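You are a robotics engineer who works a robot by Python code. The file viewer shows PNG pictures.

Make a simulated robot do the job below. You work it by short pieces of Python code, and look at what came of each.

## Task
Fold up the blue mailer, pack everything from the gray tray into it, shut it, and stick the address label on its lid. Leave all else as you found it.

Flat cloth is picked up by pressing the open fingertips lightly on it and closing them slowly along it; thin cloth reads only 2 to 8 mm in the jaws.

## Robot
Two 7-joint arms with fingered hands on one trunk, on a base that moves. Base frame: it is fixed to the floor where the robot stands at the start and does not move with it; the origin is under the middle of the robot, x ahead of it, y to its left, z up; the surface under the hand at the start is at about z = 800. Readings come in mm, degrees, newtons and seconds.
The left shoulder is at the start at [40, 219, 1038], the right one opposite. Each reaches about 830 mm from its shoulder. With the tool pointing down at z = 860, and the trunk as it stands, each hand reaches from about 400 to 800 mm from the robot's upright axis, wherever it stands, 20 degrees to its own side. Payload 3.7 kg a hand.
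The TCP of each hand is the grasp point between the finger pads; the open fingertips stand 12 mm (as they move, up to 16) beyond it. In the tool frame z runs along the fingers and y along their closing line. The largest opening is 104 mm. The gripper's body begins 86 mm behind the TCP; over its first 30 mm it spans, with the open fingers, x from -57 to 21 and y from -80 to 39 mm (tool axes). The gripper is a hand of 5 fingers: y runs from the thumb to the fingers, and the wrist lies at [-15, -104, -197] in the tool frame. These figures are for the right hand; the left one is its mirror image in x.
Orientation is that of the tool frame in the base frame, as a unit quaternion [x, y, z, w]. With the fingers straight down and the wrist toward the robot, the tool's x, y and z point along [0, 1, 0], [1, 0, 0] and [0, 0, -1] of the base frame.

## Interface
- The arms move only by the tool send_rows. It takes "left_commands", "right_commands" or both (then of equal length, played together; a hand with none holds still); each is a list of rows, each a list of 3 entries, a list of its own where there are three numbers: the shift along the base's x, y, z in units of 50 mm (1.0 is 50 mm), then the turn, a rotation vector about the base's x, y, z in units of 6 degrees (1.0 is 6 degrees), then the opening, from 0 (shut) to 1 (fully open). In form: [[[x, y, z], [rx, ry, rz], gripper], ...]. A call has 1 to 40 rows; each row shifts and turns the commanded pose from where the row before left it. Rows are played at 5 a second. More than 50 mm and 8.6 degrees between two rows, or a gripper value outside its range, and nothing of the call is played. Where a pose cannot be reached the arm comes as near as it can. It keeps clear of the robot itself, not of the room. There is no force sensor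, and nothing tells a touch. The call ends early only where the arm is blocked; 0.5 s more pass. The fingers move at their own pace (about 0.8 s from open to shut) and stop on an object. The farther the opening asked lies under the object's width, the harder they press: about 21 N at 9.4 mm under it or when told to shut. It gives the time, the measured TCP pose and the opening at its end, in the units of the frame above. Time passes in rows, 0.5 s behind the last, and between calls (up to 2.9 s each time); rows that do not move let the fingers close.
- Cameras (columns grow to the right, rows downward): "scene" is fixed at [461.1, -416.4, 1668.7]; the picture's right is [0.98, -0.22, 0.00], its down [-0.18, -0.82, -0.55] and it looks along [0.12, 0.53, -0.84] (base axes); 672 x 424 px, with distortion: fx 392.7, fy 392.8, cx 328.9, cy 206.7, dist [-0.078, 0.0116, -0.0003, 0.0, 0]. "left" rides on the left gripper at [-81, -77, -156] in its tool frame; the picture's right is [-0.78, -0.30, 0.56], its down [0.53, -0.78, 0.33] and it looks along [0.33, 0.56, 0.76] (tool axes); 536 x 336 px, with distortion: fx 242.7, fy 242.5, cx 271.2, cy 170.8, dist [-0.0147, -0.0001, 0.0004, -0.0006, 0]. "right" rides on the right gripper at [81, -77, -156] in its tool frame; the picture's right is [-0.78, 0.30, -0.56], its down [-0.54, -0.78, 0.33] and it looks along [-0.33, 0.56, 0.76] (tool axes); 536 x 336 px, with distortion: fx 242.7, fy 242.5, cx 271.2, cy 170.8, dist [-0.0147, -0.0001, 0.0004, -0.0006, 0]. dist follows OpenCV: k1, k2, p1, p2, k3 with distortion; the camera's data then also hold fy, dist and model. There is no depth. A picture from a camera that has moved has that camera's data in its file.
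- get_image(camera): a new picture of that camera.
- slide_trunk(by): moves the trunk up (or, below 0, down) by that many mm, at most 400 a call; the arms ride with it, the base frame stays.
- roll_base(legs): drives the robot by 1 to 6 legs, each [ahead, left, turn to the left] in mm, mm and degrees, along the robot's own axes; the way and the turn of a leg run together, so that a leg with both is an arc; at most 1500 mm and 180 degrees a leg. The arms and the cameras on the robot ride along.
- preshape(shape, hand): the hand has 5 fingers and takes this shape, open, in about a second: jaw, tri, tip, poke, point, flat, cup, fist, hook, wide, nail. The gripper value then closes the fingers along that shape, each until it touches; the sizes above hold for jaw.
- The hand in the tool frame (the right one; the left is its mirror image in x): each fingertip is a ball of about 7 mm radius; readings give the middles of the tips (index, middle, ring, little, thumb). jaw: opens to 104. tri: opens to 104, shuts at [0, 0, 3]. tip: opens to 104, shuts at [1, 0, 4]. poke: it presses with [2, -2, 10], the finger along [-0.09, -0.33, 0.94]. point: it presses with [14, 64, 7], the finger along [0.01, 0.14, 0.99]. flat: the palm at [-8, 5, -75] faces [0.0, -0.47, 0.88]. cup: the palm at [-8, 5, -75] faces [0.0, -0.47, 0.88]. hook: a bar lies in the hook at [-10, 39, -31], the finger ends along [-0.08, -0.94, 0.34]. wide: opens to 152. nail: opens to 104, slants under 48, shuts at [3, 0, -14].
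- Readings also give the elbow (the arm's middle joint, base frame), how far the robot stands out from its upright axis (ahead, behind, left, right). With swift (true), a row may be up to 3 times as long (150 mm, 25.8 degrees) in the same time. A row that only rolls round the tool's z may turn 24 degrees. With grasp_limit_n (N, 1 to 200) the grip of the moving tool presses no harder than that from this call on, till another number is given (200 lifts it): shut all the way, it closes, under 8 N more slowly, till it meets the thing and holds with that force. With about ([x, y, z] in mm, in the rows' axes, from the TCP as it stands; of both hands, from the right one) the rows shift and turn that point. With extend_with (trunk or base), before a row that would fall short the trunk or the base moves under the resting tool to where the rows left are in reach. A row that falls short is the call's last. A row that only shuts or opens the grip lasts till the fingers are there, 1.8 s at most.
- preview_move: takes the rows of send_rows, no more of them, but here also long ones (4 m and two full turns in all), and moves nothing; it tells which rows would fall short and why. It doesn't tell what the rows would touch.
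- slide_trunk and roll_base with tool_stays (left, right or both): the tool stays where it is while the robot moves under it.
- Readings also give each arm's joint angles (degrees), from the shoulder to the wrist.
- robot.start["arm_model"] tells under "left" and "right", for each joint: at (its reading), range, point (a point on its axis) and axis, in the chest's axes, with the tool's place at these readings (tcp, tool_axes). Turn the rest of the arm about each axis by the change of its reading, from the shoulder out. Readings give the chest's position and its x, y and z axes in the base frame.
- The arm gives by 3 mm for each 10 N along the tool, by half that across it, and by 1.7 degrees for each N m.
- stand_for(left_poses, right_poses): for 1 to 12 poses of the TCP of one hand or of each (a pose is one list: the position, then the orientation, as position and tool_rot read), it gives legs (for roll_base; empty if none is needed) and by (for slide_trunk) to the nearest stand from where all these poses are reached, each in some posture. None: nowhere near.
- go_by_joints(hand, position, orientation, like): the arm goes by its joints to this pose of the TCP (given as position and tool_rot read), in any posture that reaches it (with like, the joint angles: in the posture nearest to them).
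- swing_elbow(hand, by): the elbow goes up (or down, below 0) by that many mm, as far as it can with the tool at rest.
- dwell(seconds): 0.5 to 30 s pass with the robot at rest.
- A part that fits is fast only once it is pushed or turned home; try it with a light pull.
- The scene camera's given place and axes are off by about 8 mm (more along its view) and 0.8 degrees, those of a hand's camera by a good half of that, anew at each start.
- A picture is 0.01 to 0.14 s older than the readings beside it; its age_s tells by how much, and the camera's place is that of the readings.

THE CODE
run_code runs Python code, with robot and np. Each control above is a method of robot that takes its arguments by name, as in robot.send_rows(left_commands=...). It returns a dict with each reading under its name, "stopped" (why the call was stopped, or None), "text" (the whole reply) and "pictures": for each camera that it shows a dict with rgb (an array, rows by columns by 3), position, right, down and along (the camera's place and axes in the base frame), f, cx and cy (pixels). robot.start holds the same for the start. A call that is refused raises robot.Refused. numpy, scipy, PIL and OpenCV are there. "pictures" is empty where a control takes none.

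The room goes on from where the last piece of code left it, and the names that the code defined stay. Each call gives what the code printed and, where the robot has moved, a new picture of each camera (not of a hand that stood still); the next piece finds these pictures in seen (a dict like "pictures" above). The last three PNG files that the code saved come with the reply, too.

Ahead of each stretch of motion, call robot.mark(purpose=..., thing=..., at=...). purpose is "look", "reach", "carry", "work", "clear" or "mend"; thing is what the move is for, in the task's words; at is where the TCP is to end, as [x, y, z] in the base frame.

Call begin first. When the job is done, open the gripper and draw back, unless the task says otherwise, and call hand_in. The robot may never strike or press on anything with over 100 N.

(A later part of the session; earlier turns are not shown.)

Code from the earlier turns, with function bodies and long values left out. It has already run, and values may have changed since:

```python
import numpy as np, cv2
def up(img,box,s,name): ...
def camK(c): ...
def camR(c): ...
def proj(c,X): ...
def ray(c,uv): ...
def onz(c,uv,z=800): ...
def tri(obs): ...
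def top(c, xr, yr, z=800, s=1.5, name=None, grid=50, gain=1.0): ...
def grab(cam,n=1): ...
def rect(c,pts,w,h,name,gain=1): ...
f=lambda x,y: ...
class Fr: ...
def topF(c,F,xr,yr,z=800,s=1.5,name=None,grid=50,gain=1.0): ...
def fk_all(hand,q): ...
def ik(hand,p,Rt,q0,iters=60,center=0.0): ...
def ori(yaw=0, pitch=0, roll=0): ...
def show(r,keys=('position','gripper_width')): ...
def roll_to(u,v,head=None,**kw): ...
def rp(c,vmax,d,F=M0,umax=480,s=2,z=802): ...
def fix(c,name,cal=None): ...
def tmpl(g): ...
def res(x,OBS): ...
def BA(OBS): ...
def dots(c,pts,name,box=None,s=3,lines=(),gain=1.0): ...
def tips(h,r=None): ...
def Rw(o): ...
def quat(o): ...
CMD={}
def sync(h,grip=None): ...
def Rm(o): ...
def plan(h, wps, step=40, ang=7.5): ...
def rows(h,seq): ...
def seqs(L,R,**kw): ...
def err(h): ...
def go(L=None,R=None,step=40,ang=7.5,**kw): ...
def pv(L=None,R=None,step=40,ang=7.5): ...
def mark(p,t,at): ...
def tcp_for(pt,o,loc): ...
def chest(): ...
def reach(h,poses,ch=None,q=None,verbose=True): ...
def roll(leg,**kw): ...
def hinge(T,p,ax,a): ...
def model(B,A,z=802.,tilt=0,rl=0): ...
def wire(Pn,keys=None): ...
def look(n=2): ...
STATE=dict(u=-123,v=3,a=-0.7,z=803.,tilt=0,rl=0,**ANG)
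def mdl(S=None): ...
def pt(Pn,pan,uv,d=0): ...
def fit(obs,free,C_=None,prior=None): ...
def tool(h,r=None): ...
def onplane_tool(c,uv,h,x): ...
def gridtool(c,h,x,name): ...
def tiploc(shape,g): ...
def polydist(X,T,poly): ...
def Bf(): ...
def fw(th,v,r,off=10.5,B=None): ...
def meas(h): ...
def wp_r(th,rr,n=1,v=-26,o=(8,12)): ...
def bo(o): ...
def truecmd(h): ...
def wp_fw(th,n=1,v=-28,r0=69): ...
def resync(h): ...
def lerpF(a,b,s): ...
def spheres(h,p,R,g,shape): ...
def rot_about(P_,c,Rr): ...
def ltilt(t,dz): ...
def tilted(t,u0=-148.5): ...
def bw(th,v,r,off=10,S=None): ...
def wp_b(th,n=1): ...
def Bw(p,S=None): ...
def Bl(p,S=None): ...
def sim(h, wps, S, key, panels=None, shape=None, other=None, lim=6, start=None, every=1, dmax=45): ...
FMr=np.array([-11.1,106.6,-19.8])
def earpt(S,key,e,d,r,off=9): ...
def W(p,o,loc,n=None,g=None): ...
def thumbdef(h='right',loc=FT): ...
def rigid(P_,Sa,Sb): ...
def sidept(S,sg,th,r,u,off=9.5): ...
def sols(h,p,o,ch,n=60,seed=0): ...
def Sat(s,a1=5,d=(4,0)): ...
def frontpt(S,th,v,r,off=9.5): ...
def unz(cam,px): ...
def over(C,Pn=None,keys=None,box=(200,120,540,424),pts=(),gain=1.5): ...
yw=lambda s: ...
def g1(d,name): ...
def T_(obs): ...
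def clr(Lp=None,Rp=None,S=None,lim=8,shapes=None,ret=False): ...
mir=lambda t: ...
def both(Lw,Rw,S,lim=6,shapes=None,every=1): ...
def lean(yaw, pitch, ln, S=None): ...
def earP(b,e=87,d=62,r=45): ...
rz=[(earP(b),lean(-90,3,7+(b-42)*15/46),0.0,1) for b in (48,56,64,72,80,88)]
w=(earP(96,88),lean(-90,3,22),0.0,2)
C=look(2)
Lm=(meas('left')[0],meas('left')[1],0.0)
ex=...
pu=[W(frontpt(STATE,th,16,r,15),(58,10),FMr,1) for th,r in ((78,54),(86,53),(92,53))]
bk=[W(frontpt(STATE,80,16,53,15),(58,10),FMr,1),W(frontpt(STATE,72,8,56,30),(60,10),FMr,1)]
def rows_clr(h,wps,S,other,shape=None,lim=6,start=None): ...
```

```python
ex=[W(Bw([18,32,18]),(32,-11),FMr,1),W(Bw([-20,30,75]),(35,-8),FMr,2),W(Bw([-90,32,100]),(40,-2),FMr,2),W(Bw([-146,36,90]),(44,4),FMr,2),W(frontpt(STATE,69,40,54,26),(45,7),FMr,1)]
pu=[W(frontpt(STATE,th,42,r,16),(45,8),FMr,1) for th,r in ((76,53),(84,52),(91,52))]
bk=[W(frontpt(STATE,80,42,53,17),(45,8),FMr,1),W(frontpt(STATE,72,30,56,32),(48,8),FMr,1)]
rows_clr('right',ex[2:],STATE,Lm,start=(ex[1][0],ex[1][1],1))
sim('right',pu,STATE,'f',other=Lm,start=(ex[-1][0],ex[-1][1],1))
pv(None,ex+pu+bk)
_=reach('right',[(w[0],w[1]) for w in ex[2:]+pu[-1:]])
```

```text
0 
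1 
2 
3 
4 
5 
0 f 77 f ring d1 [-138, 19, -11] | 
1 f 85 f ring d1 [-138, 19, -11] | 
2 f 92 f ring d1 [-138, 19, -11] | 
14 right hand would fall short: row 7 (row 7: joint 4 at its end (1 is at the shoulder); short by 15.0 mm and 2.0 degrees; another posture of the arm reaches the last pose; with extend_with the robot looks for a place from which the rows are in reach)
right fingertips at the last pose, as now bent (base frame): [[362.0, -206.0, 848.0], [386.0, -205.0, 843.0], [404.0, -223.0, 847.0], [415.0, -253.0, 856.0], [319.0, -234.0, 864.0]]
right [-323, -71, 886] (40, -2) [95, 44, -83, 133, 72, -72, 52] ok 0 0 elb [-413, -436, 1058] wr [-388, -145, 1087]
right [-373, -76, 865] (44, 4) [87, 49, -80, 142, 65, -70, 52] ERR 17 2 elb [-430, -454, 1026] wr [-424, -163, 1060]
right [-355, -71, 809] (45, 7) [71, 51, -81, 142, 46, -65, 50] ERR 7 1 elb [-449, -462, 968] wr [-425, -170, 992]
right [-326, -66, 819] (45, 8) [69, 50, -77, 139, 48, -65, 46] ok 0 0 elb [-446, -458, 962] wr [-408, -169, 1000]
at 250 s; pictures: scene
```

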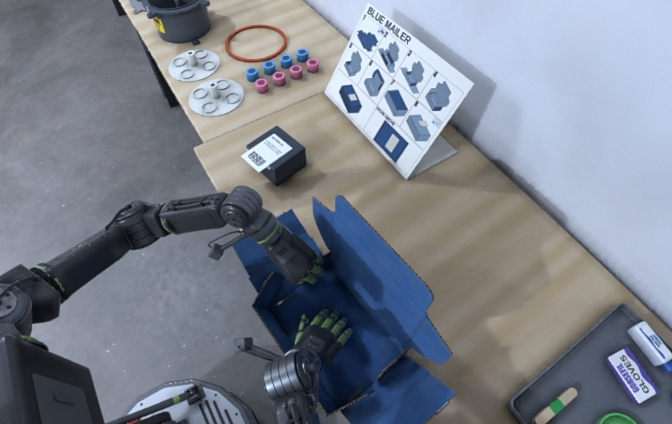

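```python
def JT(g,h='right'): 
    t=tiploc('jaw',g); return t if h=='right' else t*[-1,1,1]
oF=(14,14); g=0.8
ex=[W(Bw([18,32,18]),(32,-11),FMr,1),W(Bw([-5,25,80]),(26,-3),FMr,2),(Bw([-75,0,135]),(16,10),None,3)]
rows_clr('right',ex,STATE,Lm)
ap=[W(frontpt(STATE,69,0,100,22),oF,JT(g)[4],2,g),W(frontpt(STATE,69,0,58,18),oF,JT(g)[4],2,g)]
pu=[W(frontpt(STATE,th,0,r,10),oF,JT(g)[4],1,g) for th,r in ((76,57),(84,56),(91,56))]
sim('right',ap+pu,STATE,'f',shape='jaw',other=Lm,start=(ex[-1][0],ex[-1][1],1))
pv(None,ex+ap+pu)
```

```text
0 
1 
2 
3 
4 
5 
0 f 69 f thumb d31 [-200, -6, -12] | 
1 f 69 f thumb d24 [-184, 0, -23] | 
2 f 69 f thumb d12 [-163, 0, -21] | 
3 f 69 f thumb d7 [-157, -1, -18] | 
4 f 76 f thumb d0 [-156, -1, -11] | 
5 f 84 f thumb d0 [-140, 0, -11] | 
6 f 92 f thumb d1 [-140, 0, -11] | 
13 every row is in reach
right fingertips at the last pose, as now bent (base frame): [[541.0, -132.0, 919.0], [563.0, -145.0, 915.0], [567.0, -169.0, 918.0], [559.0, -201.0, 924.0], [489.0, -132.0, 931.0]]
at 250 s; pictures: scene
```

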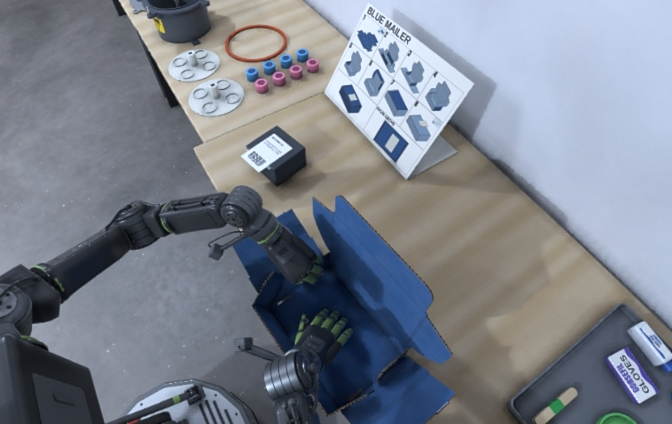

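```python
ex[-1]=(Bw([-75,-15,135]),(16,10),None,3)
mark('reach','front wall of the blue mailer',ex[-1][0])
go(None,ex)
r=robot.preshape(shape='jaw',hand='right'); show(r); CMD['right'][2]=1.0
print(err('left'))
C=look(2); over(C)
```

```text
t 251.8 stopped None base [-3.9, -332.1, 18.8] chest [-2.9, -332.7, 1036.4]
  left M [-129.2   96.8  846.3] w 0.3 jaw q [58, 33, -43, 93, 76, -74, -50]
  right M [-214.9  -57.5  937.7] w 0.0 flat q [103, 36, -88, 120, 59, -76, 73]
  err right [ 0.5 -1.3  0.2] [-0.  0.  0.] tips [[-131.3, -20.7, 978.9], [-114.8, -40.4, 974.8], [-179.8, -4.9, 994.0]]
t 252.7 stopped None base [-3.9, -332.2, 18.8] chest [-3.1, -332.8, 1036.4]
  left M [-130.5   96.2  845. ] w 0.3 jaw q [58, 33, -43, 93, 76, -74, -50]
  right M [-214.   -55.8  937.8] w 98.0 jaw q [103, 36, -88, 120, 59, -76, 73]
(array([ 1.8, -1.8,  4.2]), array([-0.1, -0.5, -0.4]))
at 253 s; pictures: scene, right, a.png, b.png, c.png
```

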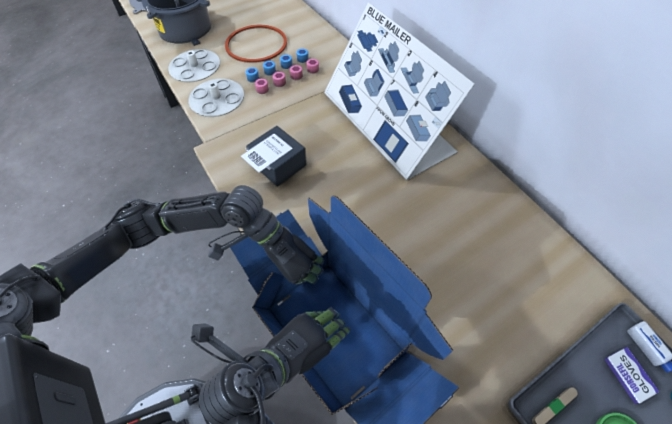

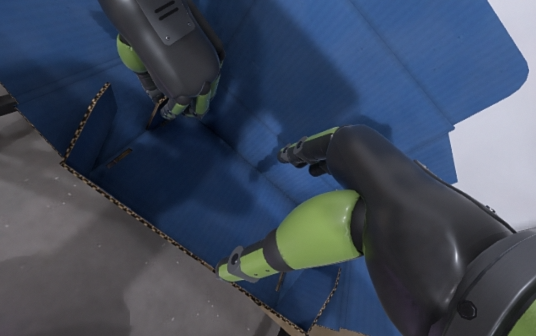

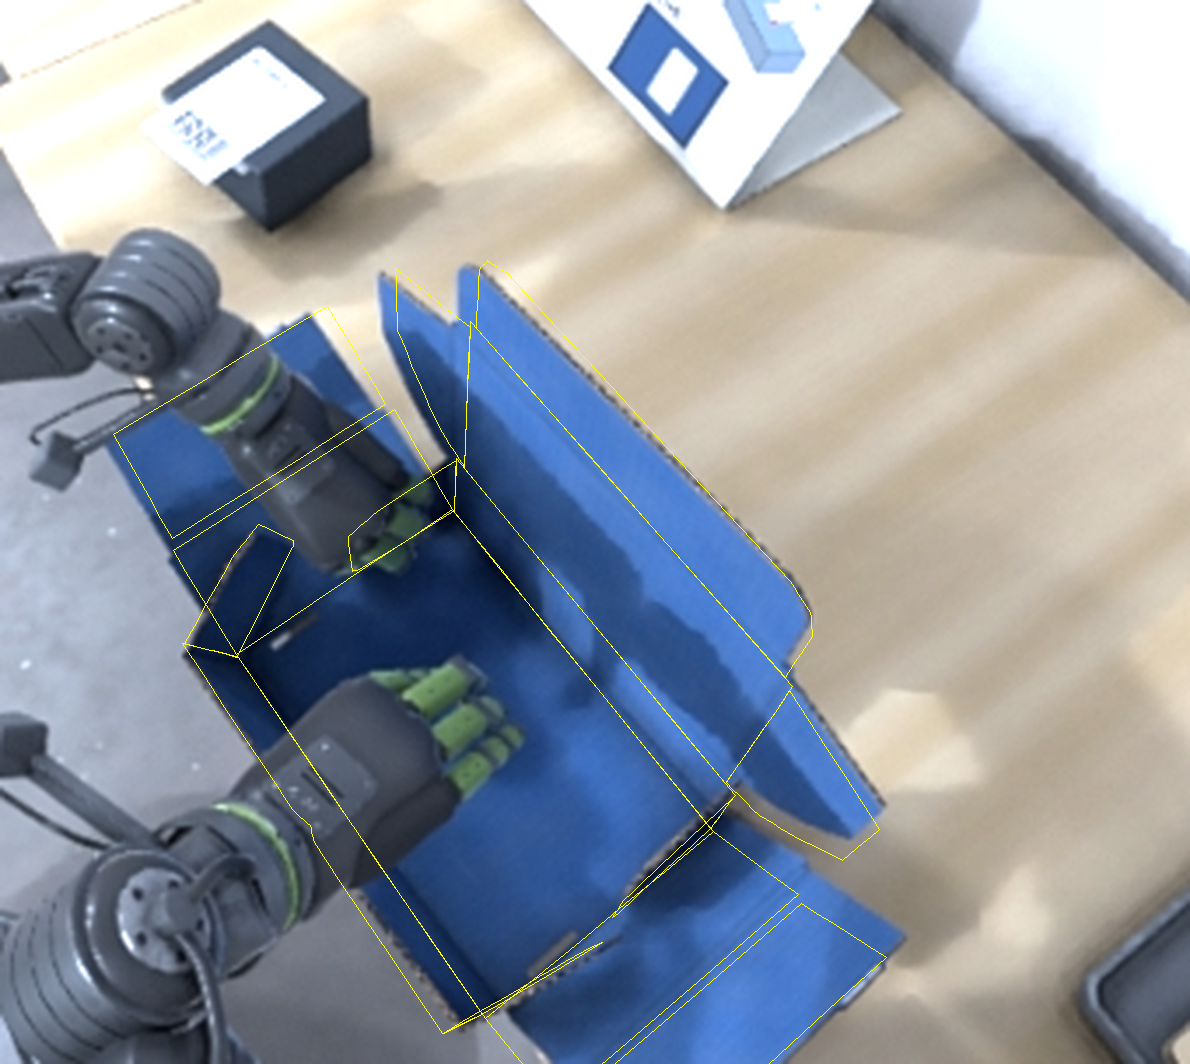

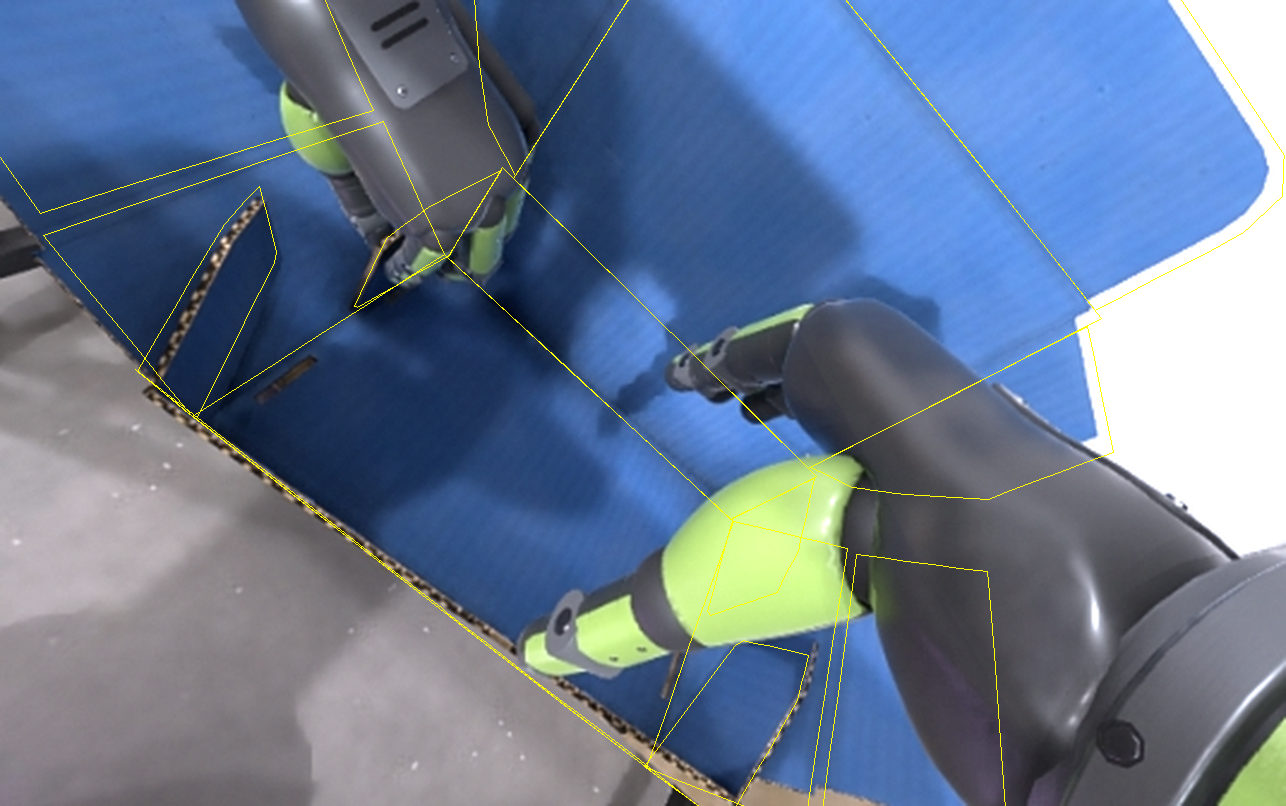

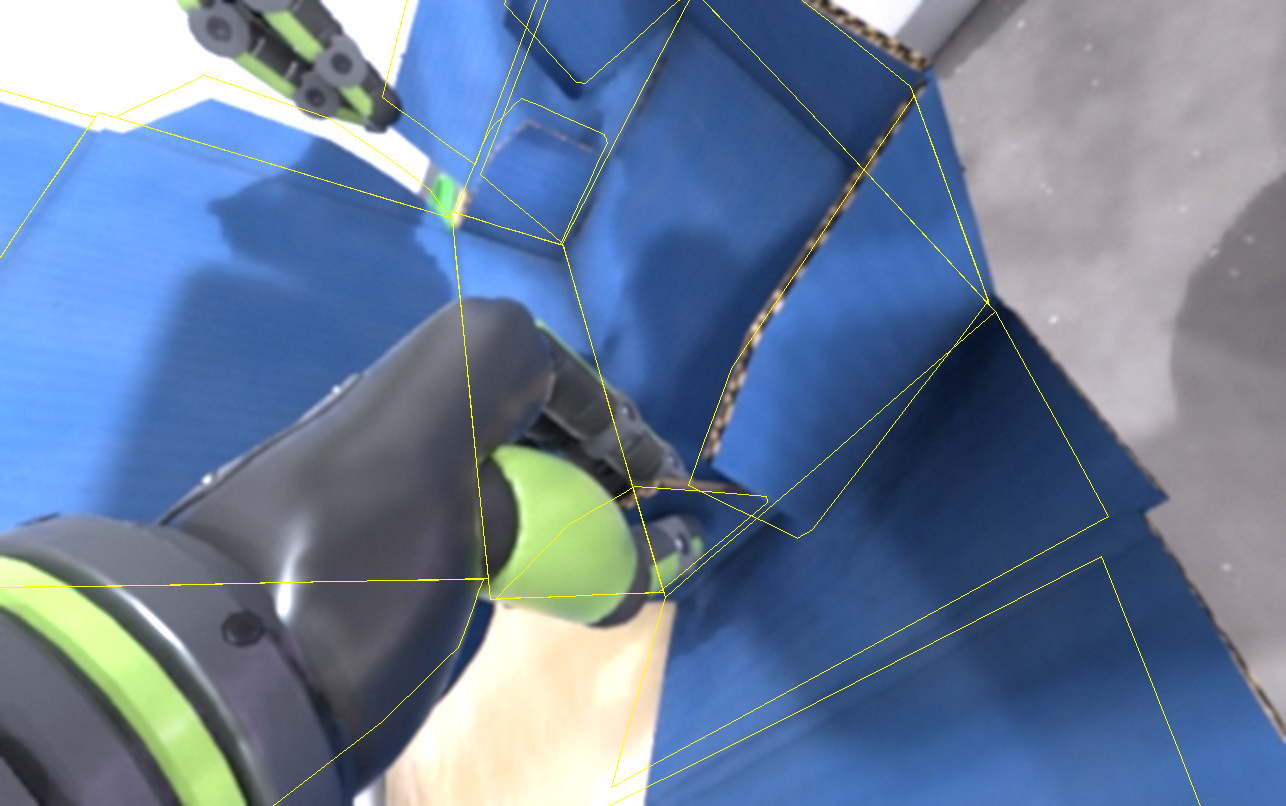

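```python
C=look(3)
print(STATE)
STATE['a']=6.3
over(C,box=(200,120,540,424))
```

```text
{'u': -141.8, 'v': -35.5, 'a': 4.4, 'z': 802.5, 'tilt': 0, 'rl': 0, 'f': 69.41326863851641, 'b': 89, 'lid': 0, 'tuck': 0, 'dL': 0.3635919751854254, 'dR': 1.9721154841425186, 'eFL': 65.85393075418388, 'eFR': 81.09291271239132, 'eBL': 88, 'eBR': 87, 'sL': 34, 'sR': 43.46457690930596, 'iL': 4.0368998529794275, 'iR': 11.656777325548228}
at 253 s; pictures: a.png, b.png, c.png
```

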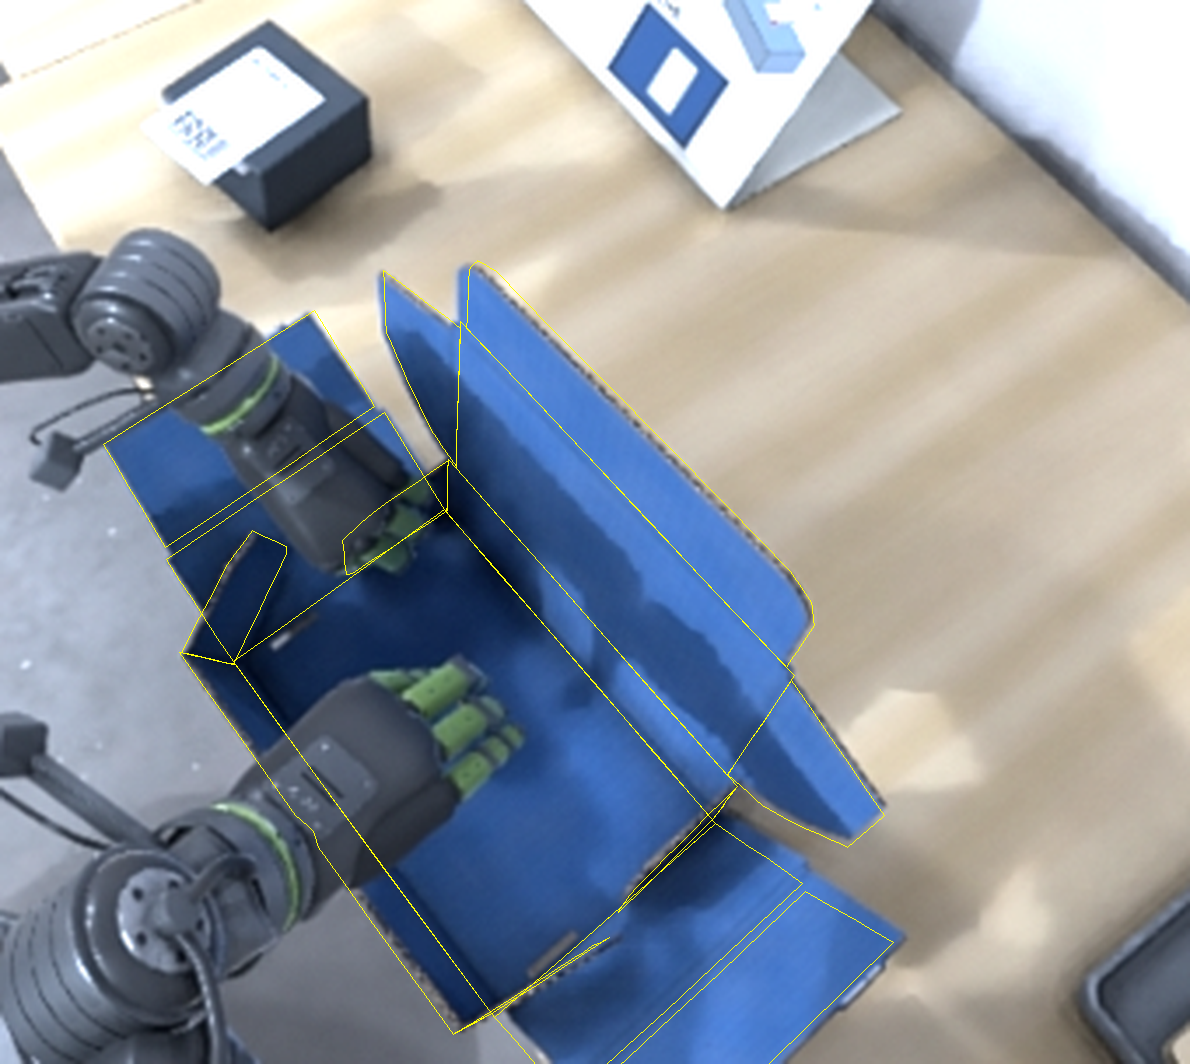

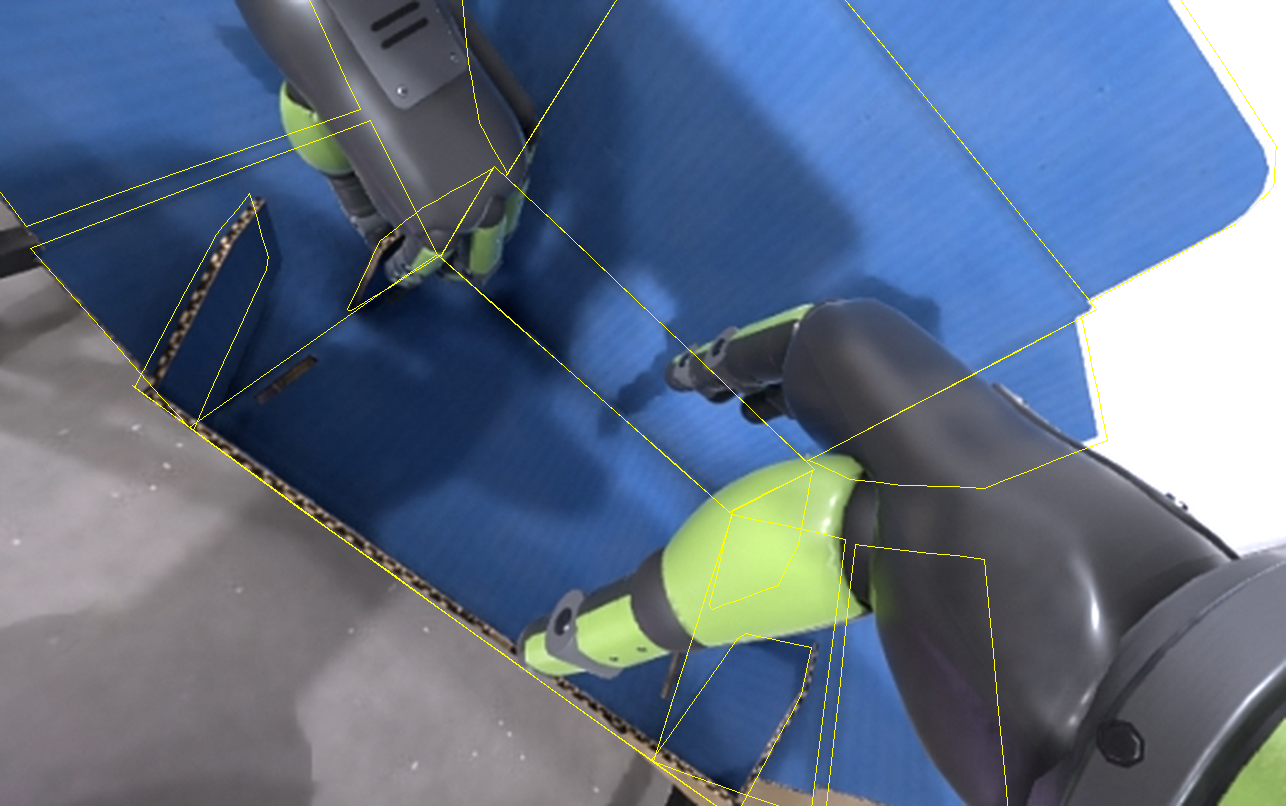

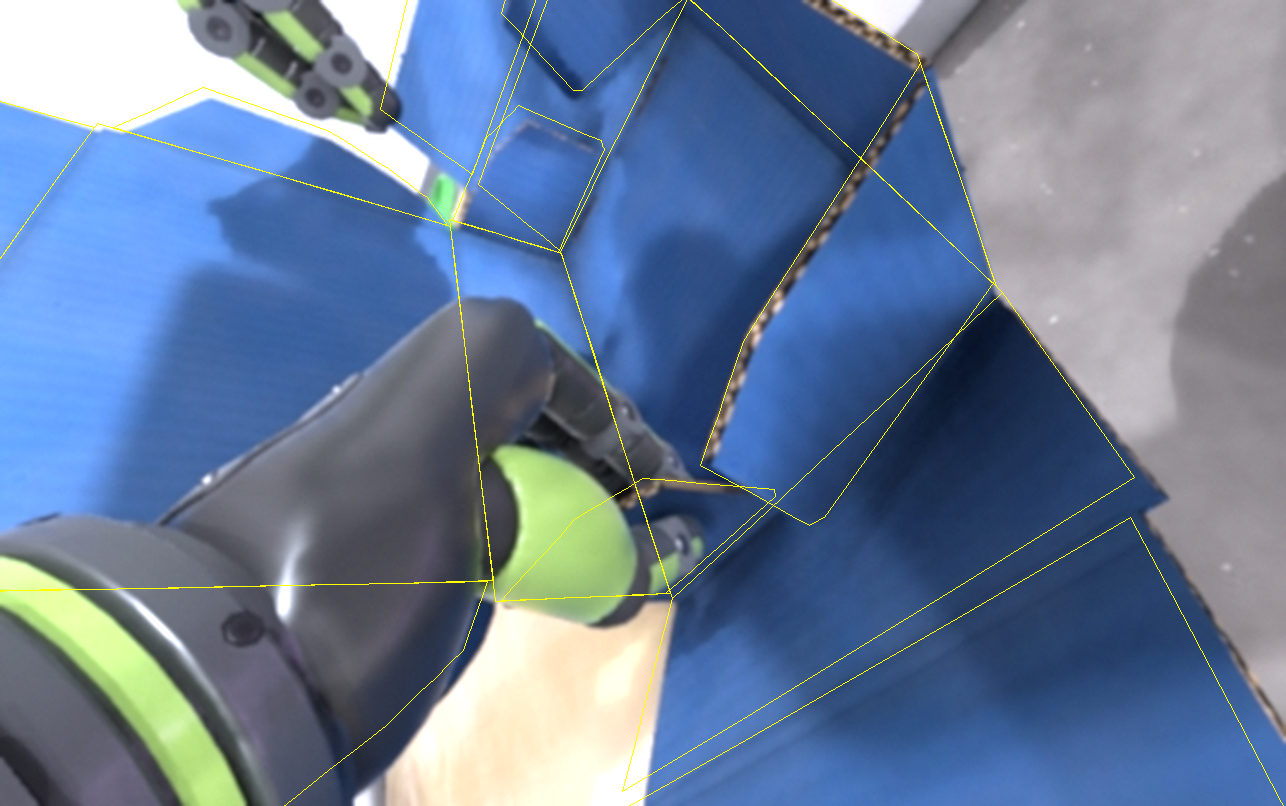

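```python
Pn=mdl()
for k in ('f','eFL','eFR','dL','dR','tuck','sL','iL','iR'): print(k,Pn[k] if len(Pn[k])<8 else len(Pn[k]))
```

```text
f [[-212.62793556 -173.10324685  802.5       ]
 [-240.93938782   83.33867966  802.5       ]
 [-268.02574529   80.34831795  875.05092677]
 [-255.07709659  -36.93907479  875.05092677]
 [-250.3750053   -47.48679218  865.68951687]
 [-252.66294174  -58.80621581  875.05092677]
 [-239.71429303 -176.09360856  875.05092677]]
eFL [[-241.81314129   83.24221637  804.84035248]
 [-267.32674252   80.42548858  873.17864479]
 [-220.09009432  109.09879419  887.72308056]
 [-196.94509795  121.53121763  885.12616112]
 [-178.07202307  123.61482449  834.57454763]
 [-179.89076437  121.76783491  829.54654509]]
eFR [[-213.50168903 -173.19971013  804.84035248]
 [-239.01529026 -176.01643793  873.17864479]
 [-184.25063389 -178.8494425   889.23499862]
 [-157.93594987 -179.68283388  887.27467627]
 [-139.06287499 -177.59922701  836.72306277]
 [-141.40989757 -177.23524746  831.58896072]]
dL [[ -68.71510261   94.30381187  881.98789176]
 [ -65.95692793   94.60831719 1040.96367529]
 [ -74.33350775  162.69894001 1016.97492807]
 [ -75.44371643  162.57637184  952.98467558]
 [ -73.32969661  139.0668525   916.98754485]
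 [ -71.42525181  119.15599558  892.98898516]]
dR [[ -42.15939933 -146.23473935  881.98789176]
 [ -39.40122464 -145.93023403 1040.96367529]
 [ -34.64036343 -214.38054646 1017.0085312 ]
 [ -35.75057211 -214.50311464  953.01827871]
 [ -38.15613841 -191.03936762  917.00958772]
 [ -40.08185135 -171.14237169  893.0012312 ]]
tuck 8
sL [[-241.2137236    85.82358204  802.5       ]
 [ -71.24640022  104.58814924  802.5       ]
 [ -78.38784877  169.27458099  846.39664292]
 [-248.35517215  150.5100138   846.39664292]]
iL [[-245.45322377  156.11971424  850.2189402 ]
 [ -82.44362707  174.11614126  850.2189402 ]
 [ -91.01738465  233.55042579  897.17100622]
 [-250.05113752  215.99293602  897.17100622]]
iR [[-202.15740222 -236.04893136  861.42797232]
 [ -39.14780552 -218.05250434  861.42797232]
 [ -36.35414039 -261.58304663  923.93978979]
 [-195.38789326 -279.1405364   923.93978979]]
at 253 s; pictures: none, as the robot has not moved
```

```python
obs=[('right','eFL',(-146,210),(260,200)),('right','f',(-163,129),(143,391)),('right','eFR',(-146,-210),(815,648)),
('right','dR',(300,-189.6),(1098,436)),('right','lid',(330,-121),(1088,303)),
('left','eFL',(-146,210),(707,462)),('left','f',(-163,129),(925,58)),('left','sL',(-85.5,210),(1167,497)),
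('scene','dL',(300,189.6),(384,272)),('scene','f',(-163,129),(182,654)),('scene','f',(-163,-129),(457,1033)),('scene','dR',(300,-189.6),(884,808)),
('scene','iR',(80,-292.7),(905,936)),('scene','iL',(80,292.7),(315,315)),('scene','iL',(-80,292.7),(103,448)),('scene','sR',(85.5,-210),(808,862))]
fit(obs,['u','v','a','f','b','eFL','eFR','sL','sR','iL','iR'])
over(C,box=(200,120,540,424))
```

```text
{'u': -139.5, 'v': -35.3, 'a': 7.0, 'f': 69.4, 'b': 89.1, 'eFL': 66.6, 'eFR': 78.1, 'sL': 27.8, 'sR': 49.9, 'iL': 17.7, 'iR': -3.3} res [3.1 2.5 1.3 2.8 2.1 4.8 6.6 0.  1.1 0.4 1.2 1.1 1.1 0.9 0.5 2.1]
at 253 s; pictures: a.png, b.png, c.png
```

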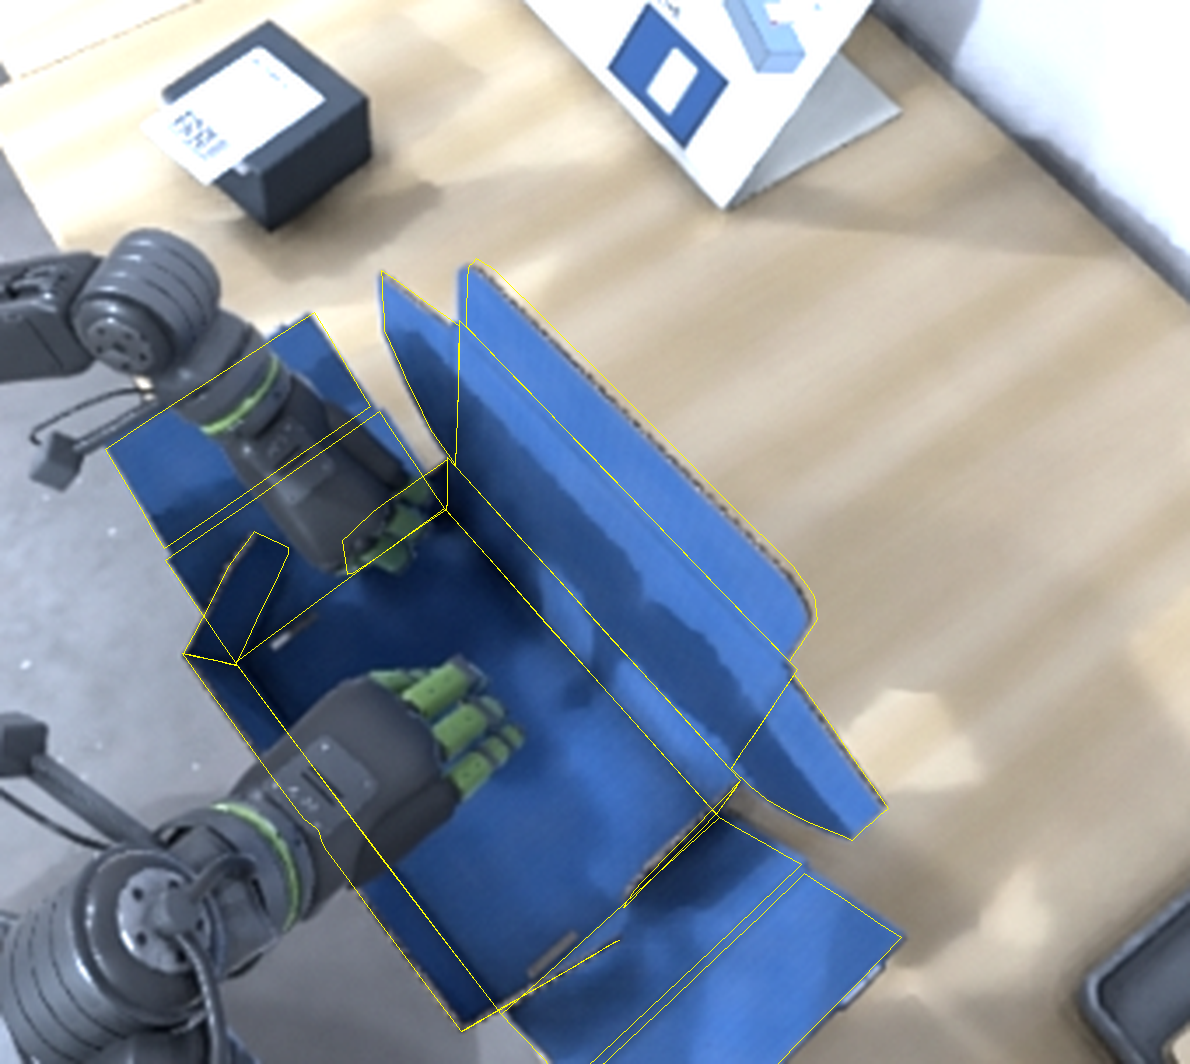

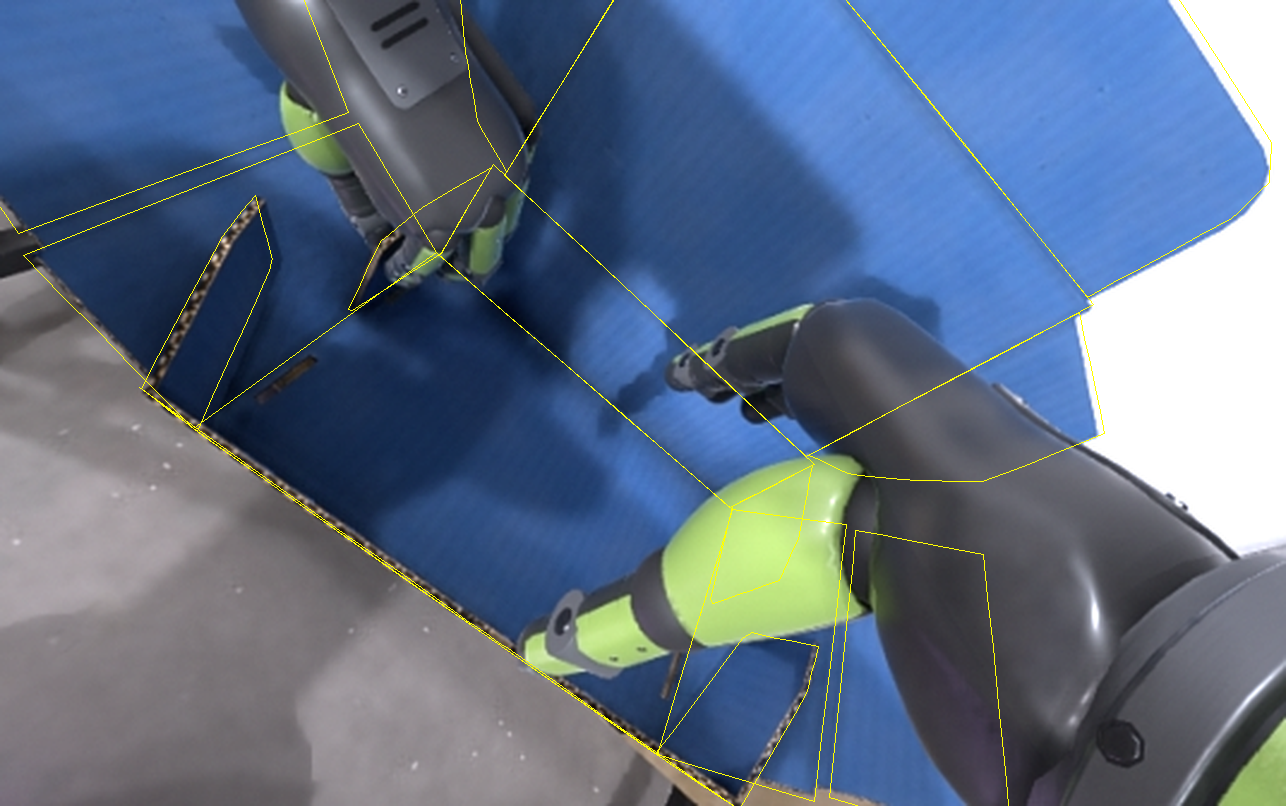

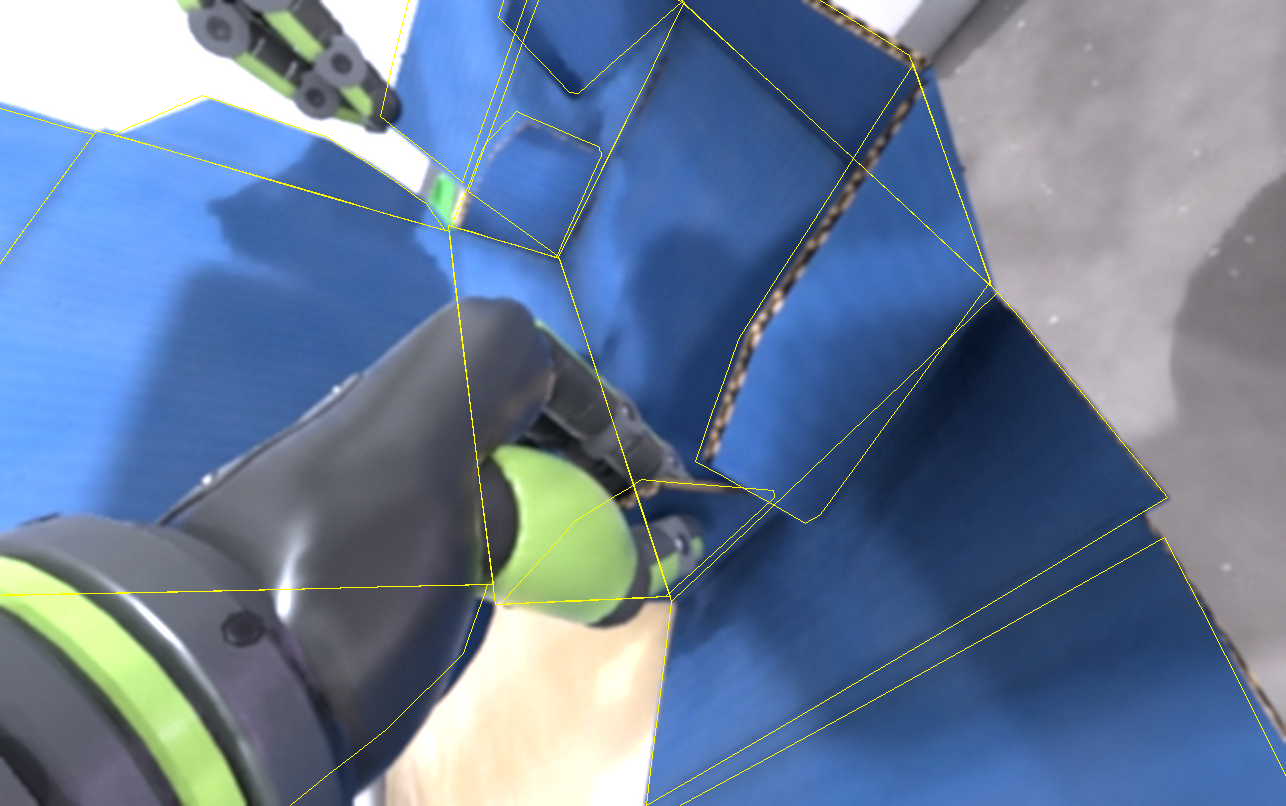

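```python
STATE.update(u=-140.2,v=-35.4,a=6.6,sL=31,iL=8,sR=47,iR=4,f=69.4,b=89,eFL=66.6,eFR=79)
oF=(16,14); g=0.8
ap=[W(frontpt(STATE,69,-22,100,22),oF,JT(g)[4],2,g),W(frontpt(STATE,69,-22,58,18),oF,JT(g)[4],2,g)]
pu=[W(frontpt(STATE,th,-22,r,10),oF,JT(g)[4],1,g) for th,r in ((76,57),(84,56),(91,56))]
sim('right',ap+pu,STATE,'f',other=meas('left'))
pv(None,ap+pu)
```

```text
0 f 69 f thumb d32 [-201, -22, -13] | 
1 f 69 f thumb d22 [-184, -22, -23] | 
2 f 69 f thumb d11 [-163, -22, -21] | 
3 f 69 f thumbP d4 [-171, -23, -14] | 
4 f 77 f thumbP d1 [-170, -23, -11] | 
5 f 84 f thumb d0 [-140, -22, -11] | 
6 f 92 f thumb d1 [-140, -22, -11] | 
7 every row is in reach
right fingertips at the last pose, as now bent (base frame): [[529.0, -174.0, 882.0], [543.0, -185.0, 883.0], [552.0, -199.0, 888.0], [555.0, -217.0, 906.0], [440.0, -235.0, 855.0]]
at 253 s; pictures: scene
```

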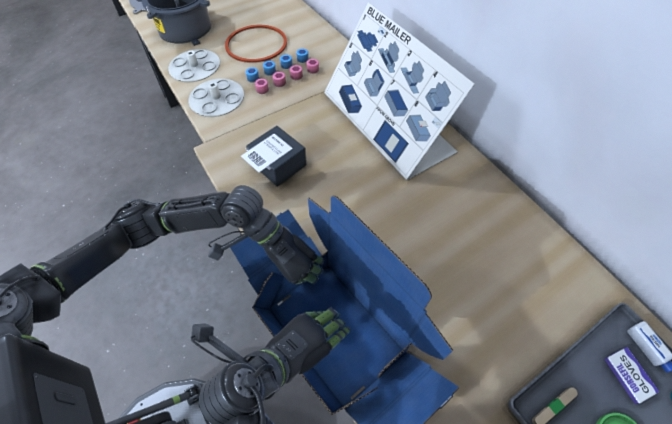

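```python
mark('work','blue mailer (front wall upright)',pu[-1][0])
r=go(None,ap+pu)
C=look(2); S1=dict(STATE,f=90); over(C,mdl(S1))
```

```text
t 254.6 stopped None base [-3.9, -332.2, 18.8] chest [-1.5, -331.8, 1038.6]
  left M [-130.5   94.7  844.3] w 0.3 jaw q [58, 33, -43, 93, 76, -73, -50]
  right M [-184.6  -54.9  870.4] w 84.2 jaw q [94, 36, -95, 119, 42, -69, 78]
  err right [ 1.2  0.1 -0.9] [-0.   0.2  0.1] tips [[-140.3, -35.7, 876.1], [-136.0, -52.5, 877.9], [-228.1, -68.8, 856.9]]
at 255 s; pictures: scene, right, a.png, b.png, c.png
```

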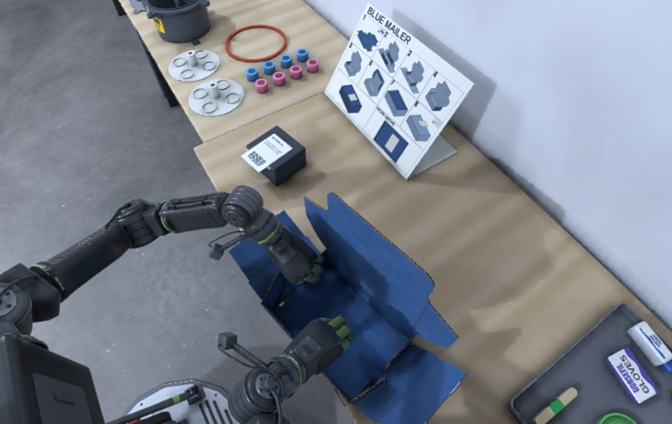

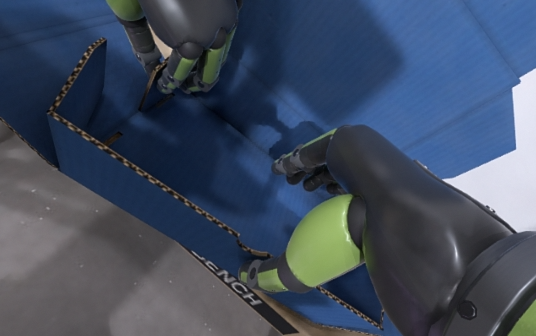

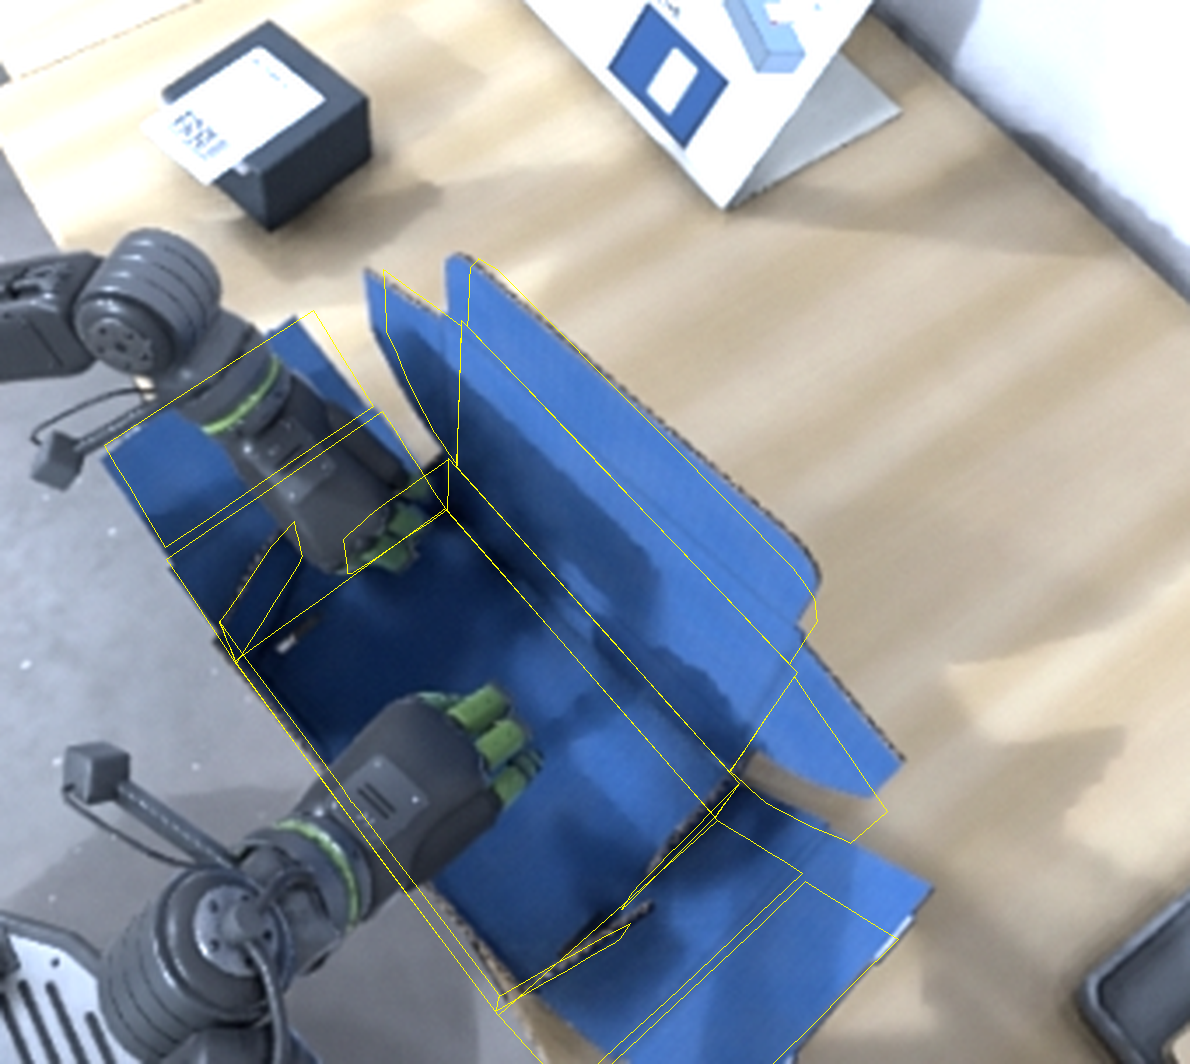

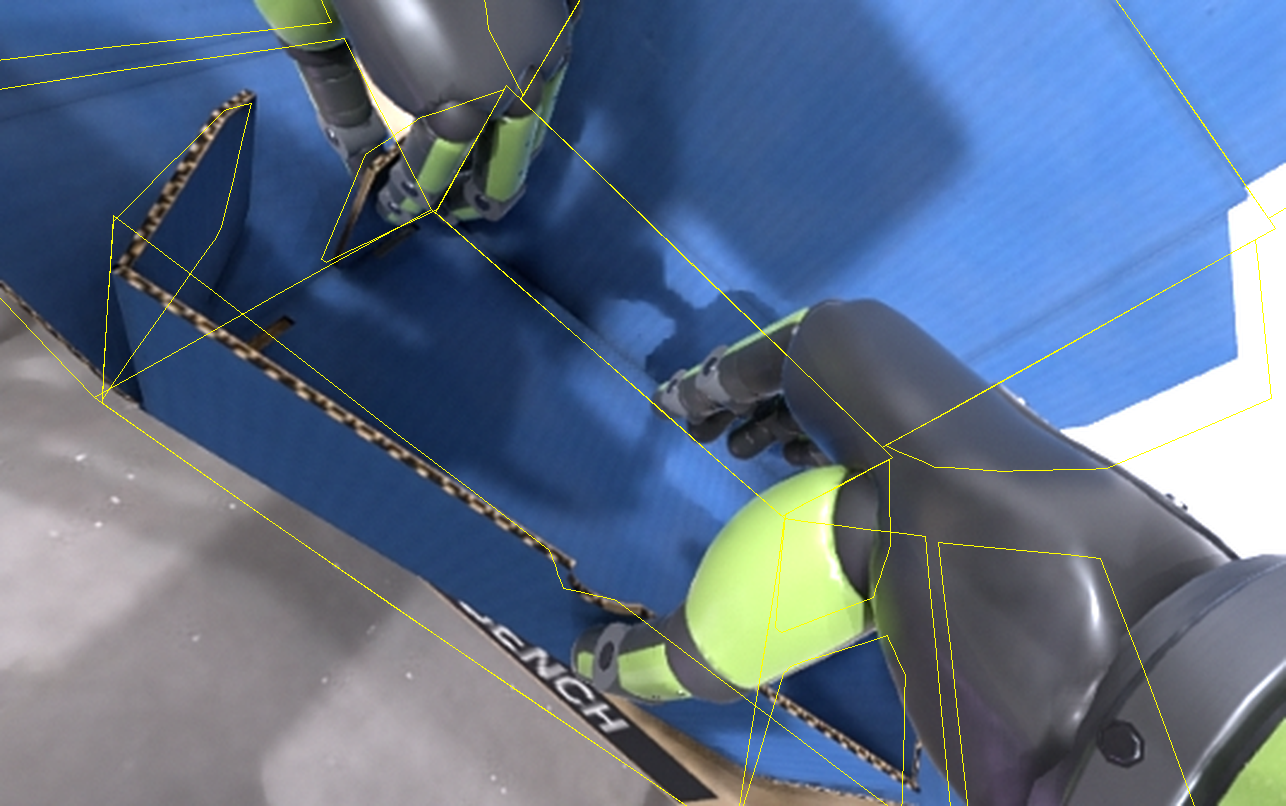

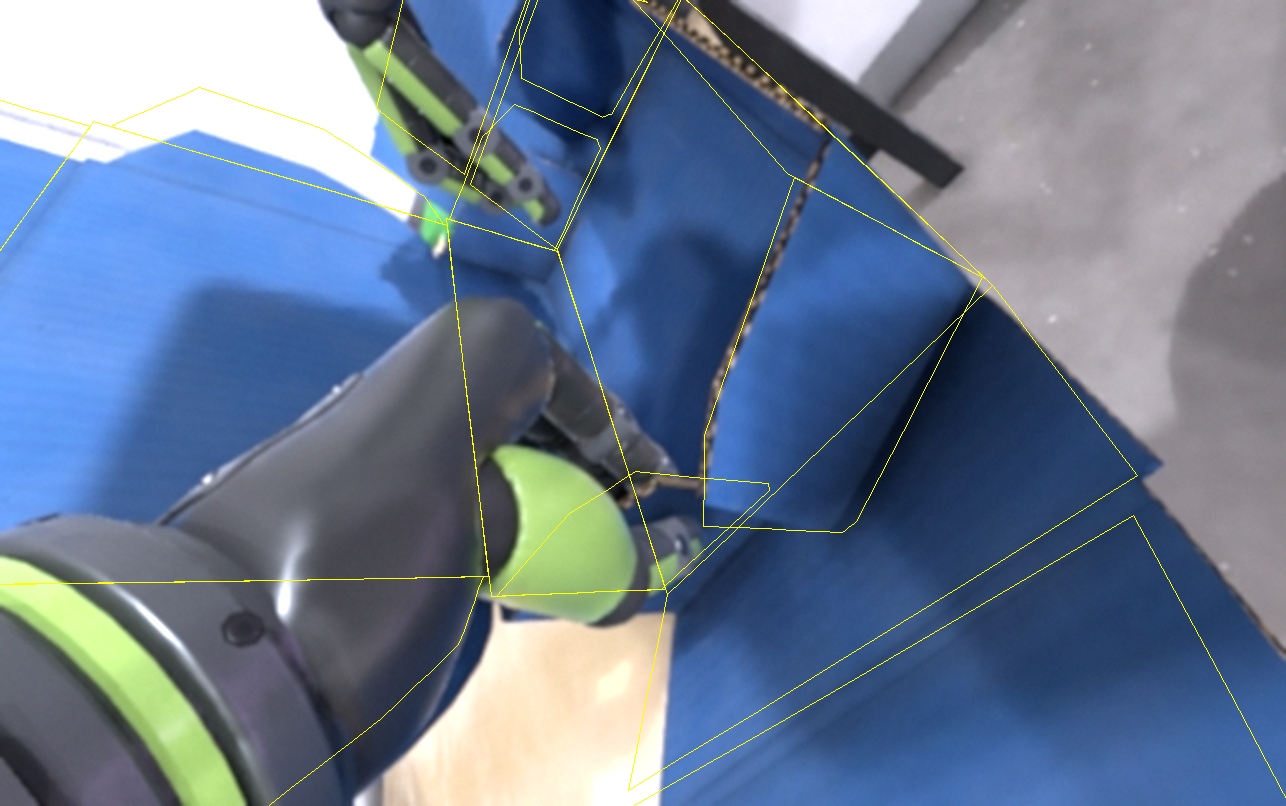

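```python
obs=[('right','eFL',(-146,210),(252,93)),('right','f',(-163,129),(116,268)),('right','f',(-163,-129),(915,787)),('right','f',(-85.5,129),(143,408)),
('right','dR',(300,-189.6),(1237,357)),('right','dR',(324,-121),(1228,208)),('right','f',(-163,11),(574,563)),
('left','f',(-163,129),(828,135)),('left','sL',(-85.5,210),(1162,463)),('left','dR',(236,-189.6),(310,165)),('left','dR',(300,-189.6),(195,130)),
('scene','dL',(300,189.6),(365,268)),('scene','dR',(300,-189.6),(905,762)),('scene','dR',(236,-189.6),(868,797)),
('scene','iR',(80,-292.7),(933,886)),('scene','iL',(80,292.7),(296,316)),('scene','iL',(-80,292.7),(101,460)),('scene','eFR',(-146,-210),(652,903))]
fit(obs,['u','v','a','f','b','eFL','eFR','sL','sR'])
over(C)
```

```text
{'u': -126.0, 'v': -33.7, 'a': 11.2, 'f': 81.3, 'b': 90.8, 'eFL': 68.9, 'eFR': 78.9, 'sL': 22.0, 'sR': 46.1} res [ 1.4  4.2  0.9  2.5  0.8  1.8  0.2 14.6  0.8  3.1  0.5  0.5  1.7  1.7
  0.   1.7  1.4  1.3]
at 255 s; pictures: a.png, b.png, c.png
```

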